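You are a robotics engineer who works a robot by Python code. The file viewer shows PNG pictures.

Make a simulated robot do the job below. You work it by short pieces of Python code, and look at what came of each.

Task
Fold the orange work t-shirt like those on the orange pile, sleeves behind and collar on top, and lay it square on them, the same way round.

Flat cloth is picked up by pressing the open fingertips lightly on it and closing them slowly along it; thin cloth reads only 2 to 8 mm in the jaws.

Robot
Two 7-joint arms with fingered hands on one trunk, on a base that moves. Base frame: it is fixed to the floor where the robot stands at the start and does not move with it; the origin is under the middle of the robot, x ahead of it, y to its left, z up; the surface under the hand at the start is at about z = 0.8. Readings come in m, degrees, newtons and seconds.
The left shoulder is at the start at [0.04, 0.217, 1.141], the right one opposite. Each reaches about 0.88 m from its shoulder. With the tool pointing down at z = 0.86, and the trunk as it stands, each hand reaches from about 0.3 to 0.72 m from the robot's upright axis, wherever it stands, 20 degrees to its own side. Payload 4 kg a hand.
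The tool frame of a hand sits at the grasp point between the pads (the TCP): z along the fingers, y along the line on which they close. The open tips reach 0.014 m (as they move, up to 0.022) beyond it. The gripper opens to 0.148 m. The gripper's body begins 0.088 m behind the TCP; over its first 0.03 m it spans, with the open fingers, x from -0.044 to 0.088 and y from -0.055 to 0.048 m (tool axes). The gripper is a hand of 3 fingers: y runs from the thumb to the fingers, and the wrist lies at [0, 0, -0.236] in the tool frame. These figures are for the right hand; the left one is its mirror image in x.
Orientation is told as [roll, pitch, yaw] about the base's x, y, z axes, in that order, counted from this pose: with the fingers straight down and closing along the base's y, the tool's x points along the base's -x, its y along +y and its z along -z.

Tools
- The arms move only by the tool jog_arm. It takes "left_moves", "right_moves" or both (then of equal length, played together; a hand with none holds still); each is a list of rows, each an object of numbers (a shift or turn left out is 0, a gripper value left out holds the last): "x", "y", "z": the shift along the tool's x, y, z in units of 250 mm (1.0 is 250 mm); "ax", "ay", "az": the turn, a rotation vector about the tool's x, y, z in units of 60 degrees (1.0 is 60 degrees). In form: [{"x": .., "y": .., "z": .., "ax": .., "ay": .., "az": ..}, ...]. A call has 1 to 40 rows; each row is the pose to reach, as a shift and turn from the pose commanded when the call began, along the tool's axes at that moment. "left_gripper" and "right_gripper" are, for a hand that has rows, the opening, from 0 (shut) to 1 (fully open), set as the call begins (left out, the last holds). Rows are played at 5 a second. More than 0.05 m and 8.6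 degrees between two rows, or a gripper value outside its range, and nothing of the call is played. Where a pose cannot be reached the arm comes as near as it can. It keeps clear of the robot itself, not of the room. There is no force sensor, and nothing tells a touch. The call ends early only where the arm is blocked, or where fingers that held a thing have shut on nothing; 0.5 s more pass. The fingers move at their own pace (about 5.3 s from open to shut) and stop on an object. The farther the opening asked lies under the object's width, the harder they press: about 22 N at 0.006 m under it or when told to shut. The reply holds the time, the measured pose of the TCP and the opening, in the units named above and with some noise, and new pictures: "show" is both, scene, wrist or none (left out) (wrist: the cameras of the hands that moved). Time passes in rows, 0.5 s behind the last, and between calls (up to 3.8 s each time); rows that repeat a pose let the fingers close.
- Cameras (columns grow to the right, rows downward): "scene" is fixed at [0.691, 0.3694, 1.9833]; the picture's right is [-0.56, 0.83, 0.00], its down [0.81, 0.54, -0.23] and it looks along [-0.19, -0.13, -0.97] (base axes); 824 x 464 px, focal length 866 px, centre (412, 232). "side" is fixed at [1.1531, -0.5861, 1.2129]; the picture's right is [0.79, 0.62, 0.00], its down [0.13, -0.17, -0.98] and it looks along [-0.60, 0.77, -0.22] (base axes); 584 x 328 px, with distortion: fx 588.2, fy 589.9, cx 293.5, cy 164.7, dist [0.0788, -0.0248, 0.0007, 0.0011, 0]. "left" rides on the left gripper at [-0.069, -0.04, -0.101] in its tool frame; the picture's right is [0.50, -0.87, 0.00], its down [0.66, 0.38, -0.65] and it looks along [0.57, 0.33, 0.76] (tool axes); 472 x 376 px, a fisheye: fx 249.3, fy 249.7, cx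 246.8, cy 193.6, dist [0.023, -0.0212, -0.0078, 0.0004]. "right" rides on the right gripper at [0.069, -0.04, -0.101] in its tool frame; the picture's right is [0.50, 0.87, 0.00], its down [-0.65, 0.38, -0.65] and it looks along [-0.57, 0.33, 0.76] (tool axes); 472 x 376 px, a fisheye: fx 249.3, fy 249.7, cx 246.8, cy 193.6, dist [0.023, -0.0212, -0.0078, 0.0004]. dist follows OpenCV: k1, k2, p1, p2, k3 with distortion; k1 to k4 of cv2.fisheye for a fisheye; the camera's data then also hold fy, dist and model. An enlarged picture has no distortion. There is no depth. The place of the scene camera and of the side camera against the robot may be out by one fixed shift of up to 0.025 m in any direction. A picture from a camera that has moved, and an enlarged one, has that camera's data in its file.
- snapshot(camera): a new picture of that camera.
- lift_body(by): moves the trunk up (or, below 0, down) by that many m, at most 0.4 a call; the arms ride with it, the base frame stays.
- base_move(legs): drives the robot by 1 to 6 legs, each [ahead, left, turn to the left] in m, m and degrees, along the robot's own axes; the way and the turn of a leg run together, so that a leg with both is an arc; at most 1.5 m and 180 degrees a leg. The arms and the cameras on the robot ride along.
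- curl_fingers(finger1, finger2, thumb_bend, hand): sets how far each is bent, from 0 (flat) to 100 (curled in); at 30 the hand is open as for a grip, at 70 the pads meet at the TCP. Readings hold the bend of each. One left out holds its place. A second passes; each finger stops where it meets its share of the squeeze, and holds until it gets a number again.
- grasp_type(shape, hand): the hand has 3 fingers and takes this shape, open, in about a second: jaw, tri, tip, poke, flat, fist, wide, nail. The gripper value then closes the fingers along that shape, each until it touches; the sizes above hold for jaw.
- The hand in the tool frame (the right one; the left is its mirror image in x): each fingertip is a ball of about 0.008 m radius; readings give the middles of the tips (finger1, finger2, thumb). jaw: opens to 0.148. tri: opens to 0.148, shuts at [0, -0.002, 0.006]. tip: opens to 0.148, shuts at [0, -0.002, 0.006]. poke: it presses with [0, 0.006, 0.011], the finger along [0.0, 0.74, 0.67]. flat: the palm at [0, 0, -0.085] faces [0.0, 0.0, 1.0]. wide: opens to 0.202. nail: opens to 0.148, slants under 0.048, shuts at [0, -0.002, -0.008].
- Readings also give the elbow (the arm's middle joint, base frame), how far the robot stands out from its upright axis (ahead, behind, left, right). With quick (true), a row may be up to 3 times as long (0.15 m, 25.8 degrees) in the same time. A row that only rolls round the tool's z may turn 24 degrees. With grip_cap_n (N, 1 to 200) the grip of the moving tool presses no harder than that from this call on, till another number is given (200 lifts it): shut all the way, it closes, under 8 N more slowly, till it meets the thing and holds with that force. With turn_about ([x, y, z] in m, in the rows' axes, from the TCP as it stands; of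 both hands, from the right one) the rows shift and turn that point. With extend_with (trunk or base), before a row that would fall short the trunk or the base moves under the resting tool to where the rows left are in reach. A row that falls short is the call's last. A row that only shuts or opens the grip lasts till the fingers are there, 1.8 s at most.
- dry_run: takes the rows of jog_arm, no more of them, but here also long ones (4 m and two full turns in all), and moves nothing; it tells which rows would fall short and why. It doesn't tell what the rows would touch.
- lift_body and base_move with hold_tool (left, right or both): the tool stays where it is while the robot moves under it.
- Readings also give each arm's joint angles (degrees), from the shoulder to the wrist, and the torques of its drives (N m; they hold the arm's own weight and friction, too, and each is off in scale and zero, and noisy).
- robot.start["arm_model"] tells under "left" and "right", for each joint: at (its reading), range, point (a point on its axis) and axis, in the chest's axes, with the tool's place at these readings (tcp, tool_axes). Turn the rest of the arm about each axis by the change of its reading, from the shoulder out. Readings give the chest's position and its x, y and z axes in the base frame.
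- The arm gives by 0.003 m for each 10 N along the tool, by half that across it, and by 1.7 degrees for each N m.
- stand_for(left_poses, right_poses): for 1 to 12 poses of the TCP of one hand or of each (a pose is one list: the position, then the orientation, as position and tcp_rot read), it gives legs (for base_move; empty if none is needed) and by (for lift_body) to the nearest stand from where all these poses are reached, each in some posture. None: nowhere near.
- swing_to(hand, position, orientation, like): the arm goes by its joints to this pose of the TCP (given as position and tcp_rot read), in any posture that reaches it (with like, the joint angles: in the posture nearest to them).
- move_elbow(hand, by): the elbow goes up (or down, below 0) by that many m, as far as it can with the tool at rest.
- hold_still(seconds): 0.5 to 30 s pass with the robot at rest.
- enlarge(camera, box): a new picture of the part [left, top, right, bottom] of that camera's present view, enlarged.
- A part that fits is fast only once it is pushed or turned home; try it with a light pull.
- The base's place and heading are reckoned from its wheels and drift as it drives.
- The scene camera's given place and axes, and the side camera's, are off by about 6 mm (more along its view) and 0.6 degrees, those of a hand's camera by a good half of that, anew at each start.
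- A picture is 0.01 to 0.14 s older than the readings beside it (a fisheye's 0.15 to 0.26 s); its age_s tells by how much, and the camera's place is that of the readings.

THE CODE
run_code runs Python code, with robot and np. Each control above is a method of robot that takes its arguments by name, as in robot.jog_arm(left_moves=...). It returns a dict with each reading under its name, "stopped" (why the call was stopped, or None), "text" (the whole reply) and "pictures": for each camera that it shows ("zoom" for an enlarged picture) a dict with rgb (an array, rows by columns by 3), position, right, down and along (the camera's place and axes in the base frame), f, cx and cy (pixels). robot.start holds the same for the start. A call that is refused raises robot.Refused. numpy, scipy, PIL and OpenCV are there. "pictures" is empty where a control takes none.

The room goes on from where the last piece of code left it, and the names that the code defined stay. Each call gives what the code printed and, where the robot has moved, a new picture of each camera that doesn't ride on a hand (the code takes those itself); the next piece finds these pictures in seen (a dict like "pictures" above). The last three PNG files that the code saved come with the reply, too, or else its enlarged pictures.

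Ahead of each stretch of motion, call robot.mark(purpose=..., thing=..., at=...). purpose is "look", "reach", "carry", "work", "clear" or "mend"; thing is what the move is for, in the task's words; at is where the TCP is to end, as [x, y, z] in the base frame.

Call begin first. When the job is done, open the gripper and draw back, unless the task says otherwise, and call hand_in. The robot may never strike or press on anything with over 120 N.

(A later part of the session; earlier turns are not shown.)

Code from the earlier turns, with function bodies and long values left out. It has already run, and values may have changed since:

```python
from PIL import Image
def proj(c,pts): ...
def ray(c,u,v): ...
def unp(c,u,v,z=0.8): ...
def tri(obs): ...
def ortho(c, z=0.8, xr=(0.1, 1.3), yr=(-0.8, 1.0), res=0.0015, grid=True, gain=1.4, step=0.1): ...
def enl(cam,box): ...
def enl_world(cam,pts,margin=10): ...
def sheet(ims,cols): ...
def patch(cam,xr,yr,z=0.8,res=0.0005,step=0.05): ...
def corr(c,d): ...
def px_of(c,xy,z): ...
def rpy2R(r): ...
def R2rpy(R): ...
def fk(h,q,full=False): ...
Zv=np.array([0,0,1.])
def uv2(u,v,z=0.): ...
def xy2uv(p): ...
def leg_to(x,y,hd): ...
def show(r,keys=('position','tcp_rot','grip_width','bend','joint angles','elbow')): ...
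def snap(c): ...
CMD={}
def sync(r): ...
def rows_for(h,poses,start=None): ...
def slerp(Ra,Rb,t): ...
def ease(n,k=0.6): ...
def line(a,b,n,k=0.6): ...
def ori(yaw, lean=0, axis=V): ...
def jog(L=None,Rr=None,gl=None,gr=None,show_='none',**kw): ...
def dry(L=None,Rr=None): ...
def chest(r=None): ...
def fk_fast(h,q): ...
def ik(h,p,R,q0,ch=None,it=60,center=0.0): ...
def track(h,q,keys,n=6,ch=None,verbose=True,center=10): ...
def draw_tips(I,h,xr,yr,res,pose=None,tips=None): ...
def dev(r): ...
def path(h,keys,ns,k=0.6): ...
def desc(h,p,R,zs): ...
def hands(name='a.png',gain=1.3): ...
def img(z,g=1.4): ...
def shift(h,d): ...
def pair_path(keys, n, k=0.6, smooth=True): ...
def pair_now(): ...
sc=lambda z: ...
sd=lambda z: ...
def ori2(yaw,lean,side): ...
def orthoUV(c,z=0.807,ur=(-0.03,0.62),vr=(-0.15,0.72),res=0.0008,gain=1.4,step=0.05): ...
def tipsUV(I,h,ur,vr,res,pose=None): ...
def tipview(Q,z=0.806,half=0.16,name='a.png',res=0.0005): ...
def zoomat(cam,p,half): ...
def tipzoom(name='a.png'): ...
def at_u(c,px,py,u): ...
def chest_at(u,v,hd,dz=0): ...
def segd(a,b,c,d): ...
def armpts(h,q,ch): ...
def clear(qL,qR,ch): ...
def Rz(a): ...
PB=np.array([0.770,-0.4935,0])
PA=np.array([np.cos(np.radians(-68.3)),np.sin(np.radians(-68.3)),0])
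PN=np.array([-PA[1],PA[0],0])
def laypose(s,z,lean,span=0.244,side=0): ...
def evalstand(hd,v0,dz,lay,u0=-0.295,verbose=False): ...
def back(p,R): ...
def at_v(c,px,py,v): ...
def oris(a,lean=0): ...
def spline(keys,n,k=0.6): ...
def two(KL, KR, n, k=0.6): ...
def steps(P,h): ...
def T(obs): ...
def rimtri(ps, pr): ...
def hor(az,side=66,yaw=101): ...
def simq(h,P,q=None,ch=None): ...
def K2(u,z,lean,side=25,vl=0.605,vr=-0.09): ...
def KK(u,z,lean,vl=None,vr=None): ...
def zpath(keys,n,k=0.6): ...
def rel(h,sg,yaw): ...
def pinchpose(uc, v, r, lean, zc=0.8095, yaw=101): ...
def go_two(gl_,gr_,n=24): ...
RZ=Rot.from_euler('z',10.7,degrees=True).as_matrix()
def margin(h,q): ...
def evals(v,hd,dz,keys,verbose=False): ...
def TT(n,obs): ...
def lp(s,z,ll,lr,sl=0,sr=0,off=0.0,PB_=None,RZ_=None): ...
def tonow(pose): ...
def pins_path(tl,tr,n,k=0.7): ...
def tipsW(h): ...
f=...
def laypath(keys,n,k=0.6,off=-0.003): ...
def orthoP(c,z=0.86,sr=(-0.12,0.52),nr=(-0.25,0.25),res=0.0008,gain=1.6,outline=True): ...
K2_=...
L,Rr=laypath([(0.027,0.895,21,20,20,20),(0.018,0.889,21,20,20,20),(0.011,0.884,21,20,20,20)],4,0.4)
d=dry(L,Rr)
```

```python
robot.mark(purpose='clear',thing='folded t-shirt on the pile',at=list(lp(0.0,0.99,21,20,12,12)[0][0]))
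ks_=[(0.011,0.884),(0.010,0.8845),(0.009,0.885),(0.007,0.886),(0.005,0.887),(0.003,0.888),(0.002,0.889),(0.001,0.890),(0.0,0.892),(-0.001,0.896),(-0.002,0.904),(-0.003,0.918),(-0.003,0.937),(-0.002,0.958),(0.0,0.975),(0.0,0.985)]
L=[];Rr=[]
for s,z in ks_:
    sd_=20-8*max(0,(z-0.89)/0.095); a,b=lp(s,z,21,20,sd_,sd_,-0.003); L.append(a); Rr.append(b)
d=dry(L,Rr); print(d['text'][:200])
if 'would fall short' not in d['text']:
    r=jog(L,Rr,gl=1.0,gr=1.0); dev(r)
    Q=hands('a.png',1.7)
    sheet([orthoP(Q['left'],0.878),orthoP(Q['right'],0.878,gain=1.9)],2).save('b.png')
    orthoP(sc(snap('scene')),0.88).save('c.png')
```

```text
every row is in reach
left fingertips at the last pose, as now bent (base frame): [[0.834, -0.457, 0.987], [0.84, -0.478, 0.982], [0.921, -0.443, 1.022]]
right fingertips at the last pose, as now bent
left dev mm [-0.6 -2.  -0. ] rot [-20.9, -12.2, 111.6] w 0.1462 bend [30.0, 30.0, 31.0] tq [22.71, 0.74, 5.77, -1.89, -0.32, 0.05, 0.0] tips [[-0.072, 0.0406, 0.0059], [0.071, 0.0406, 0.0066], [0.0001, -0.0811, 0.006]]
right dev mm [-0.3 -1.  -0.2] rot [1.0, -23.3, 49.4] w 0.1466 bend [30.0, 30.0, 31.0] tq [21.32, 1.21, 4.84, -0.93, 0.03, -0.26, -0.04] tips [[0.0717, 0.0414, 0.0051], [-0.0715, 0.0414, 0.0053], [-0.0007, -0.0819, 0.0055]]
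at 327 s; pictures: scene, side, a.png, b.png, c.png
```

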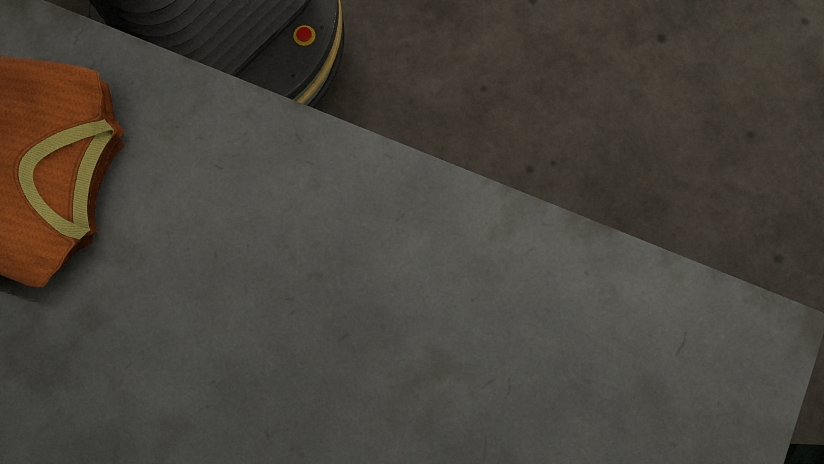

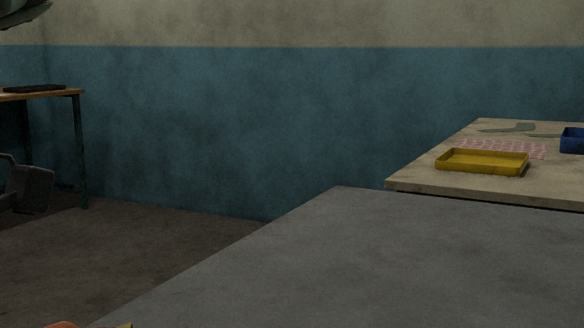

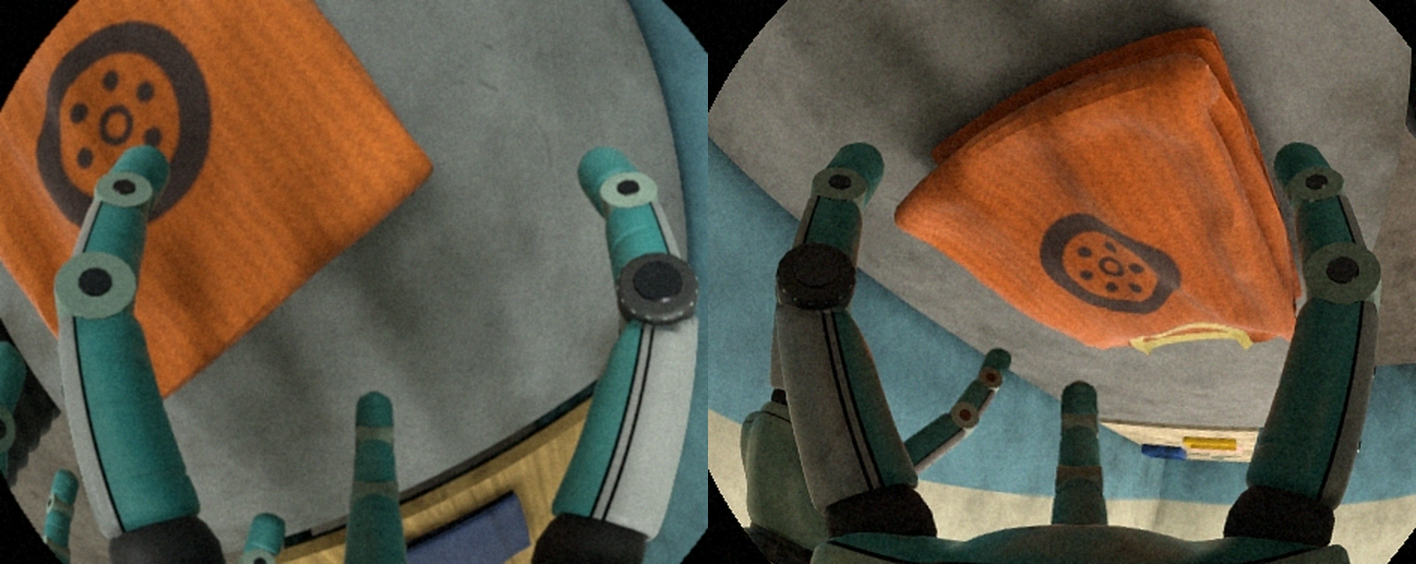

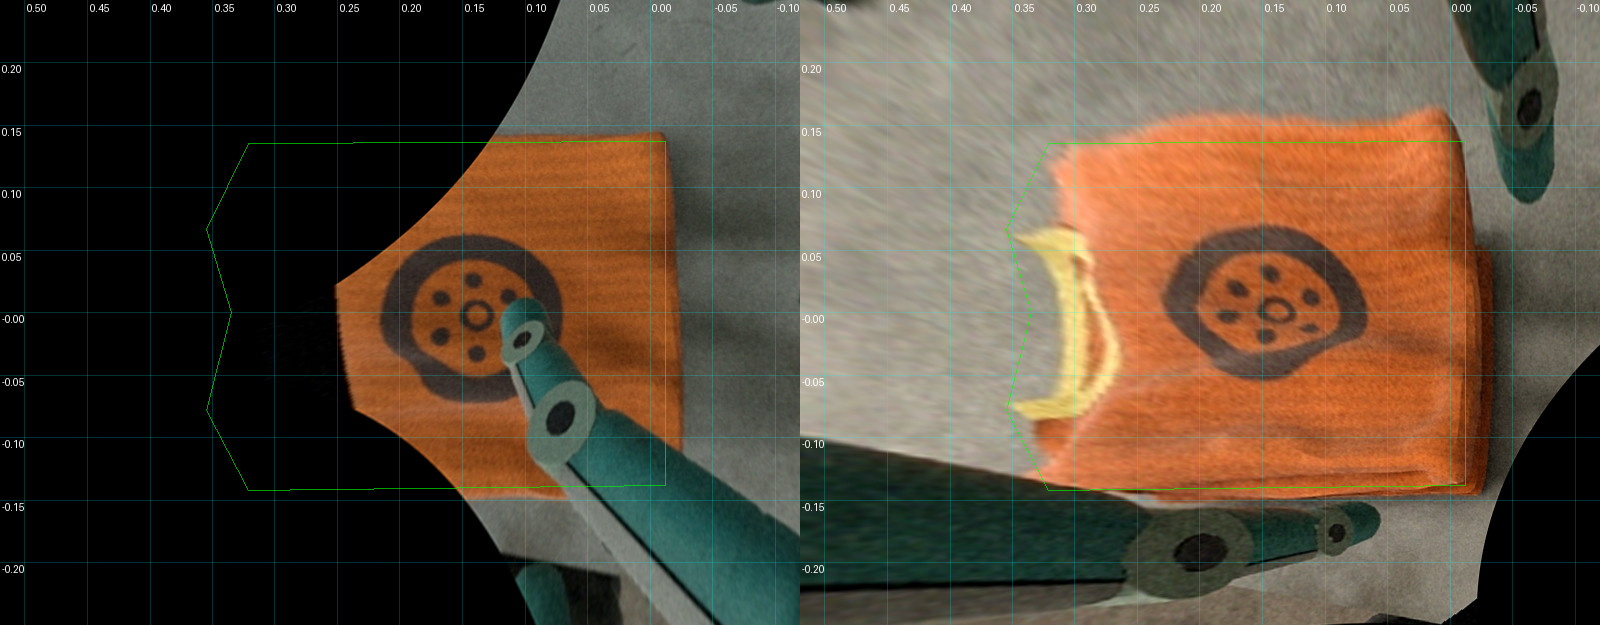

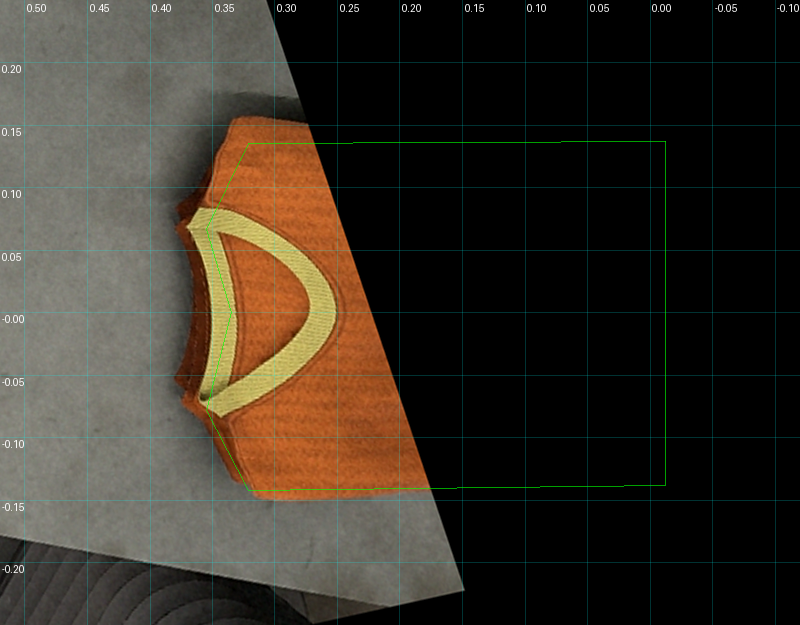

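```python
def PP(s,n,z): return PB-s*PA+n*PN+z*Zv
tl=(PP(0.33,-0.02,1.16),RZ@ori2(101,12,0)); tr=(PP(-0.04,-0.19,1.13),RZ@ori2(50,8,0))
robot.mark(purpose='clear',thing='folded t-shirt on the pile',at=list(tl[0]))
L=line(CMD['left'],tl,14,0.7); Rr=line(CMD['right'],tr,14,0.7)
print(steps(L,'left'),steps(Rr,'right'))
d=dry(L,Rr); print(d['text'][:300])
if 'would fall short' not in d['text']:
    r=jog(L,Rr); show(r)
    Q=hands('a.png',1.6)
    sheet([orthoP(Q['left'],0.878),orthoP(Q['right'],0.878,gain=1.9)],2).save('b.png')
```

```text
(np.float64(0.04588252449346554), np.float64(1.7953195681078027)) (np.float64(0.02150067960914437), np.float64(2.4552161438067057))
every row is in reach
left fingertips at the last pose, as now bent (base frame): [[0.566, -0.143, 1.145], [0.619, -0.276, 1.145], [0.704, -0.166, 1.171]]
right fingertips at the last pose, as now bent (base frame): [[0.54, -0.643, 1.112], [0.608, -0.52, 1.128], [0.68, -0.642, 1.131]]
stopped None clock 330.5 base [0.1635, -0.5, -8.5] chest [0.1655, -0.4976, 1.2406]
left position=[0.6293, -0.1951, 1.1596] tcp_rot=[-11.8, -0.1, 111.6] grip_width=0.1462 bend=[30.0, 30.0, 31.0] joint angles=[127.7, 66.9, -106.8, 119.0, -121.4, 120.1, 39.4] elbow=[0.423, 0.01, 1.337]
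right position=[0.6085, -0.6018, 1.1301] tcp_rot=[-4.9, -6.3, 61.0] grip_width=0.1466 bend=[30.0, 30.0, 31.0] joint angles=[114.9, 21.6, -99.5, 106.9, -102.3, 93.9, 75.3] elbow=[0.469, -0.873, 1.383]
at 330 s; pictures: scene, side, a.png, b.png
```

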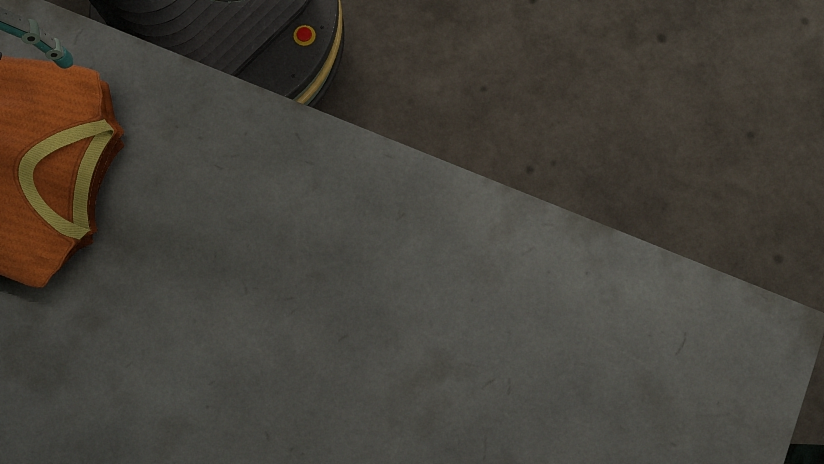

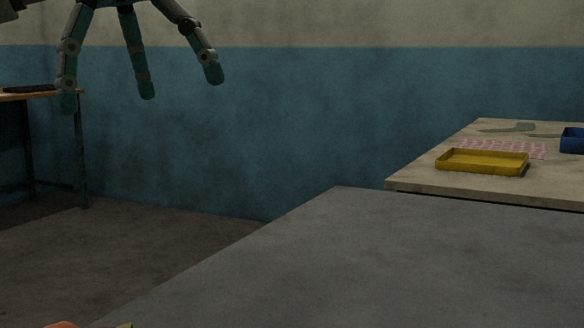

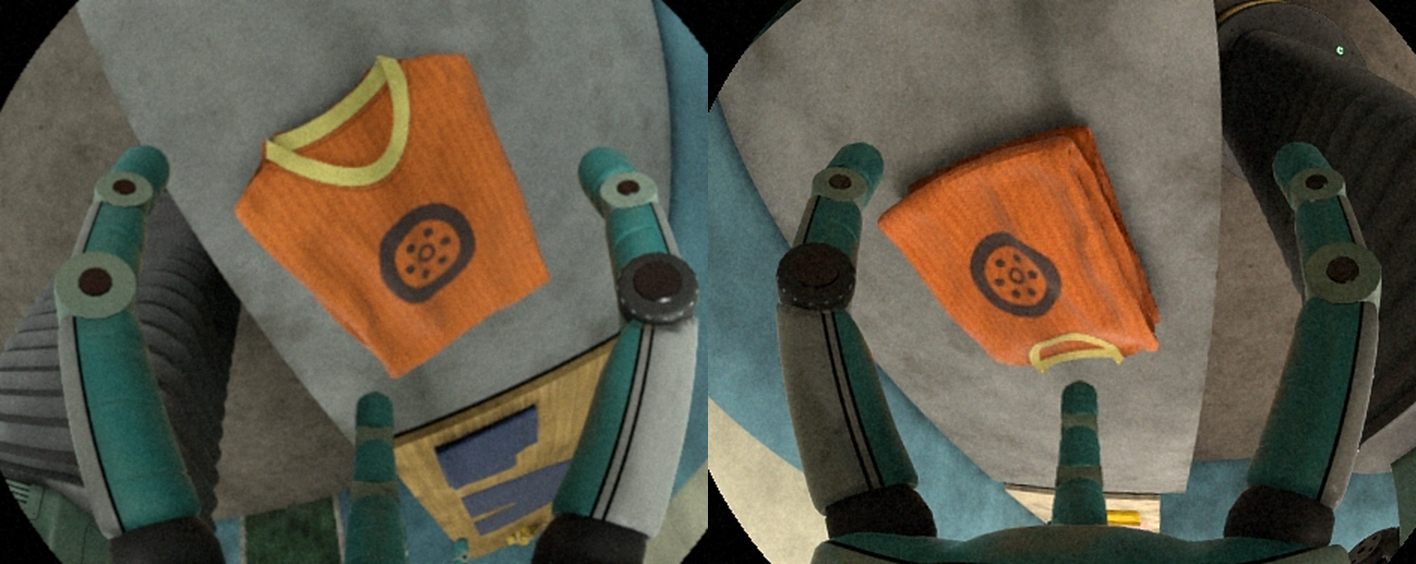

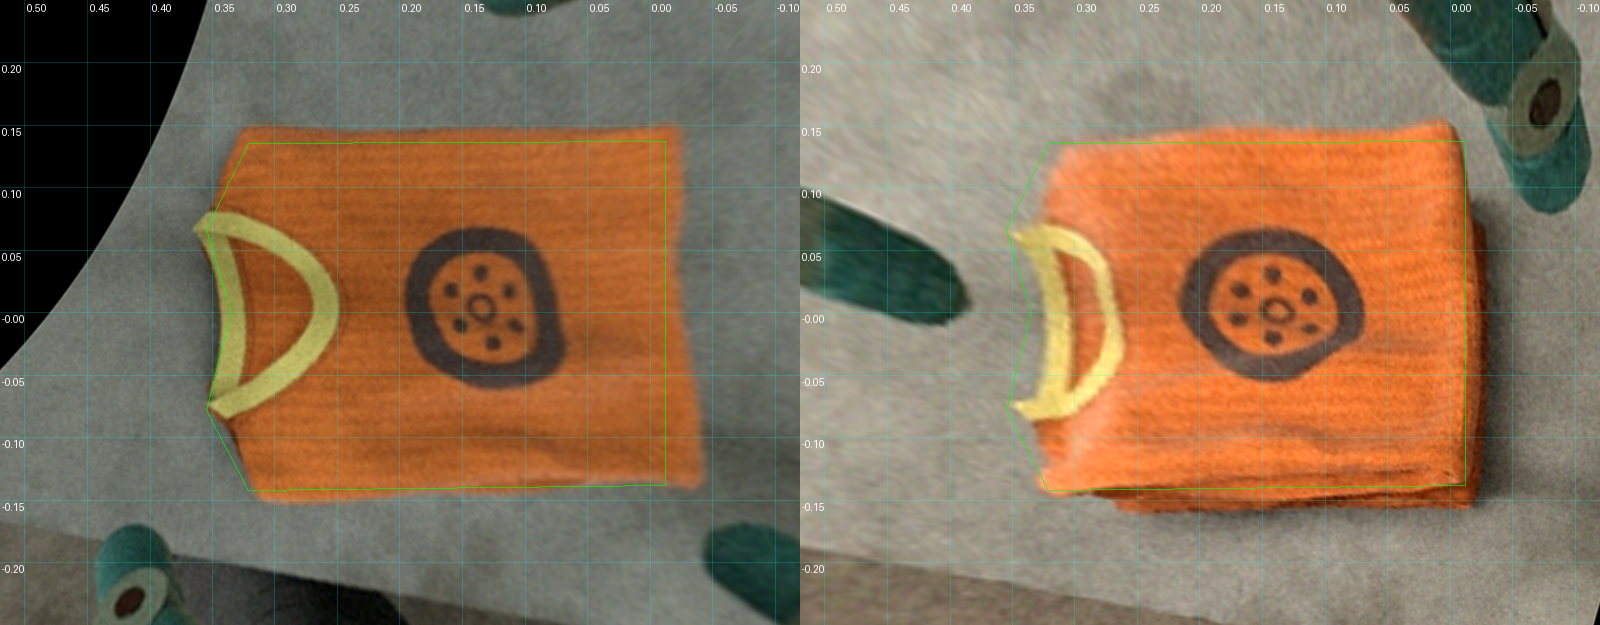

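```python
zl=enl('left',[145,25,385,265]); zr=enl('right',[100,65,320,265]); zc=enl('scene',[0,40,200,310])
sheet([img(zl,1.6).resize((800,800),Image.LANCZOS),img(zr,1.9).resize((800,800),Image.LANCZOS)],2).save('a.png')
img(zc,1.7).save('b.png')
Ql,Qr=Q['left'],Q['right']
for nm,a,b in [('logo',(427,252),(1017,275)),('bottom far',(549,278),(880,220)),('bottom near',(396,377),(1075,141)),('far tip',(381,57),(1043,372)),('near tip',(267,141),(1124,365)),('near shoulder',(236,210),(1158,350)),('far shoulder',(466,57),(1002,364))]:
    p,e=tri([(Ql,a[0]/1.5,a[1]/1.5),(Qr,(b[0]-708)/1.5,b[1]/1.5)]); print(nm,f(p),round(p[2],3),round(e[0],4))
```

```text
logo (0.137, 0.002) 0.879 0.0032
bottom far (-0.005, 0.141) 0.887 0.0054
bottom near (-0.015, -0.135) 0.897 0.0089
far tip (0.362, 0.07) 0.869 0.0012
near tip (0.354, -0.077) 0.878 0.0046
near shoulder (0.315, -0.144) 0.889 0.0015
far shoulder (0.324, 0.143) 0.873 0.0095
at 330 s; pictures: a.png, b.png
```

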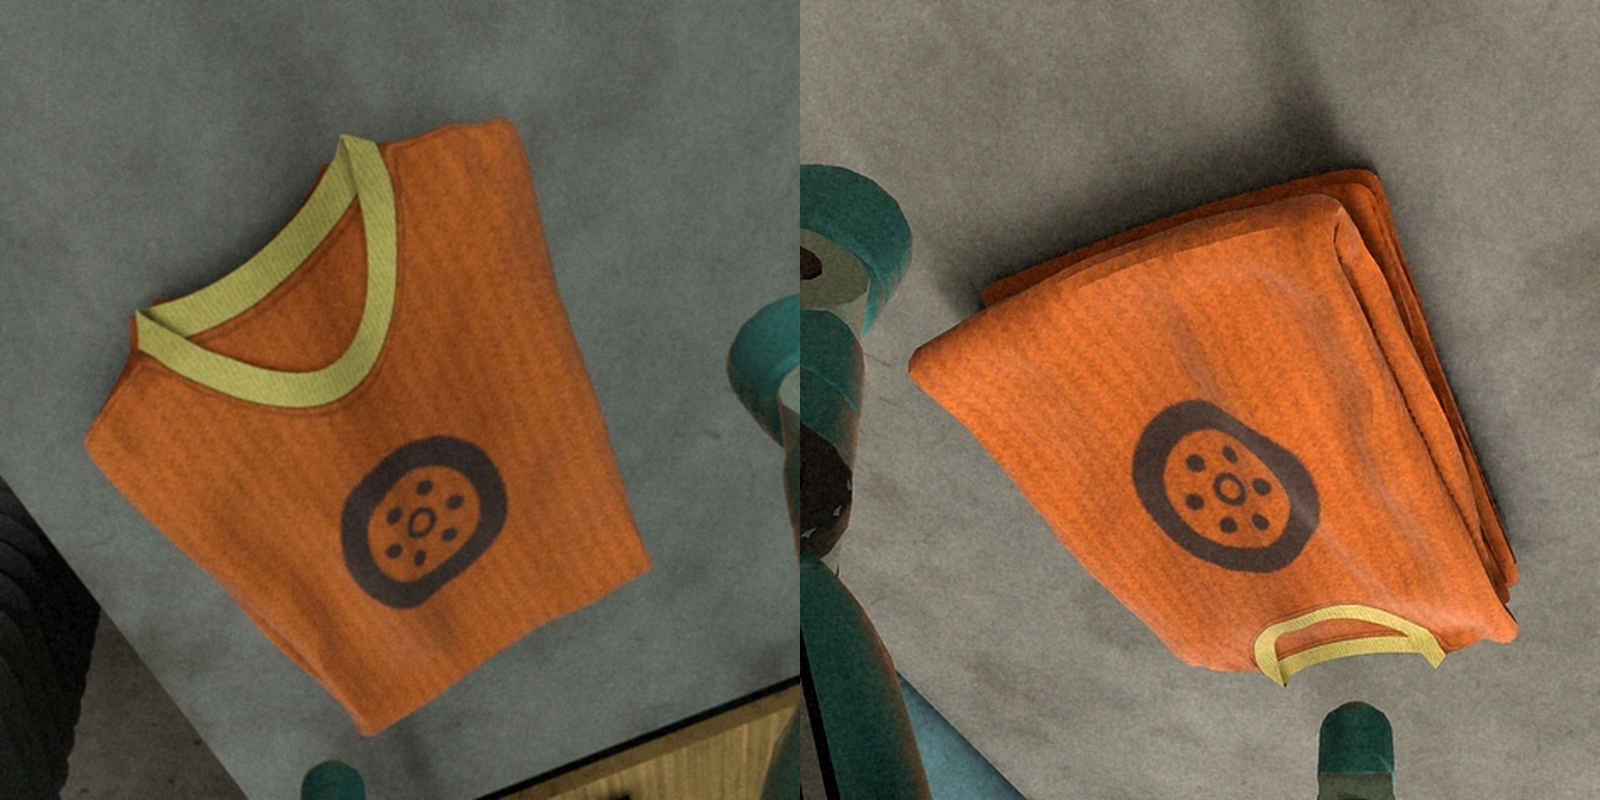

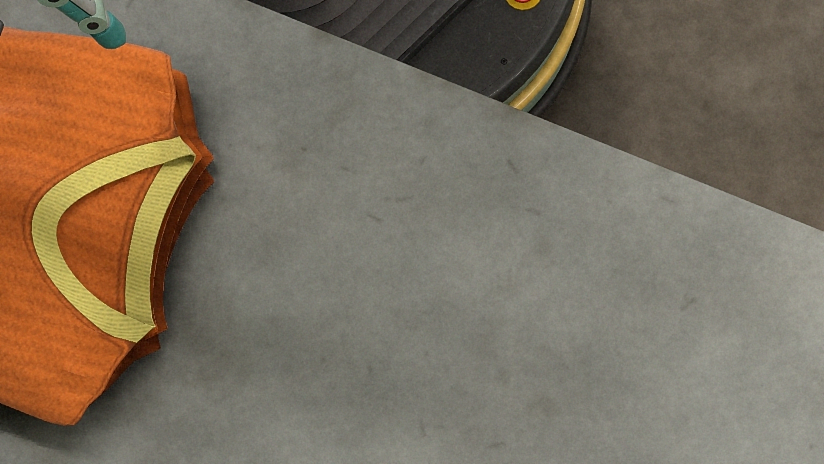

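Request:
hand_in()

```text
Handed in.
```

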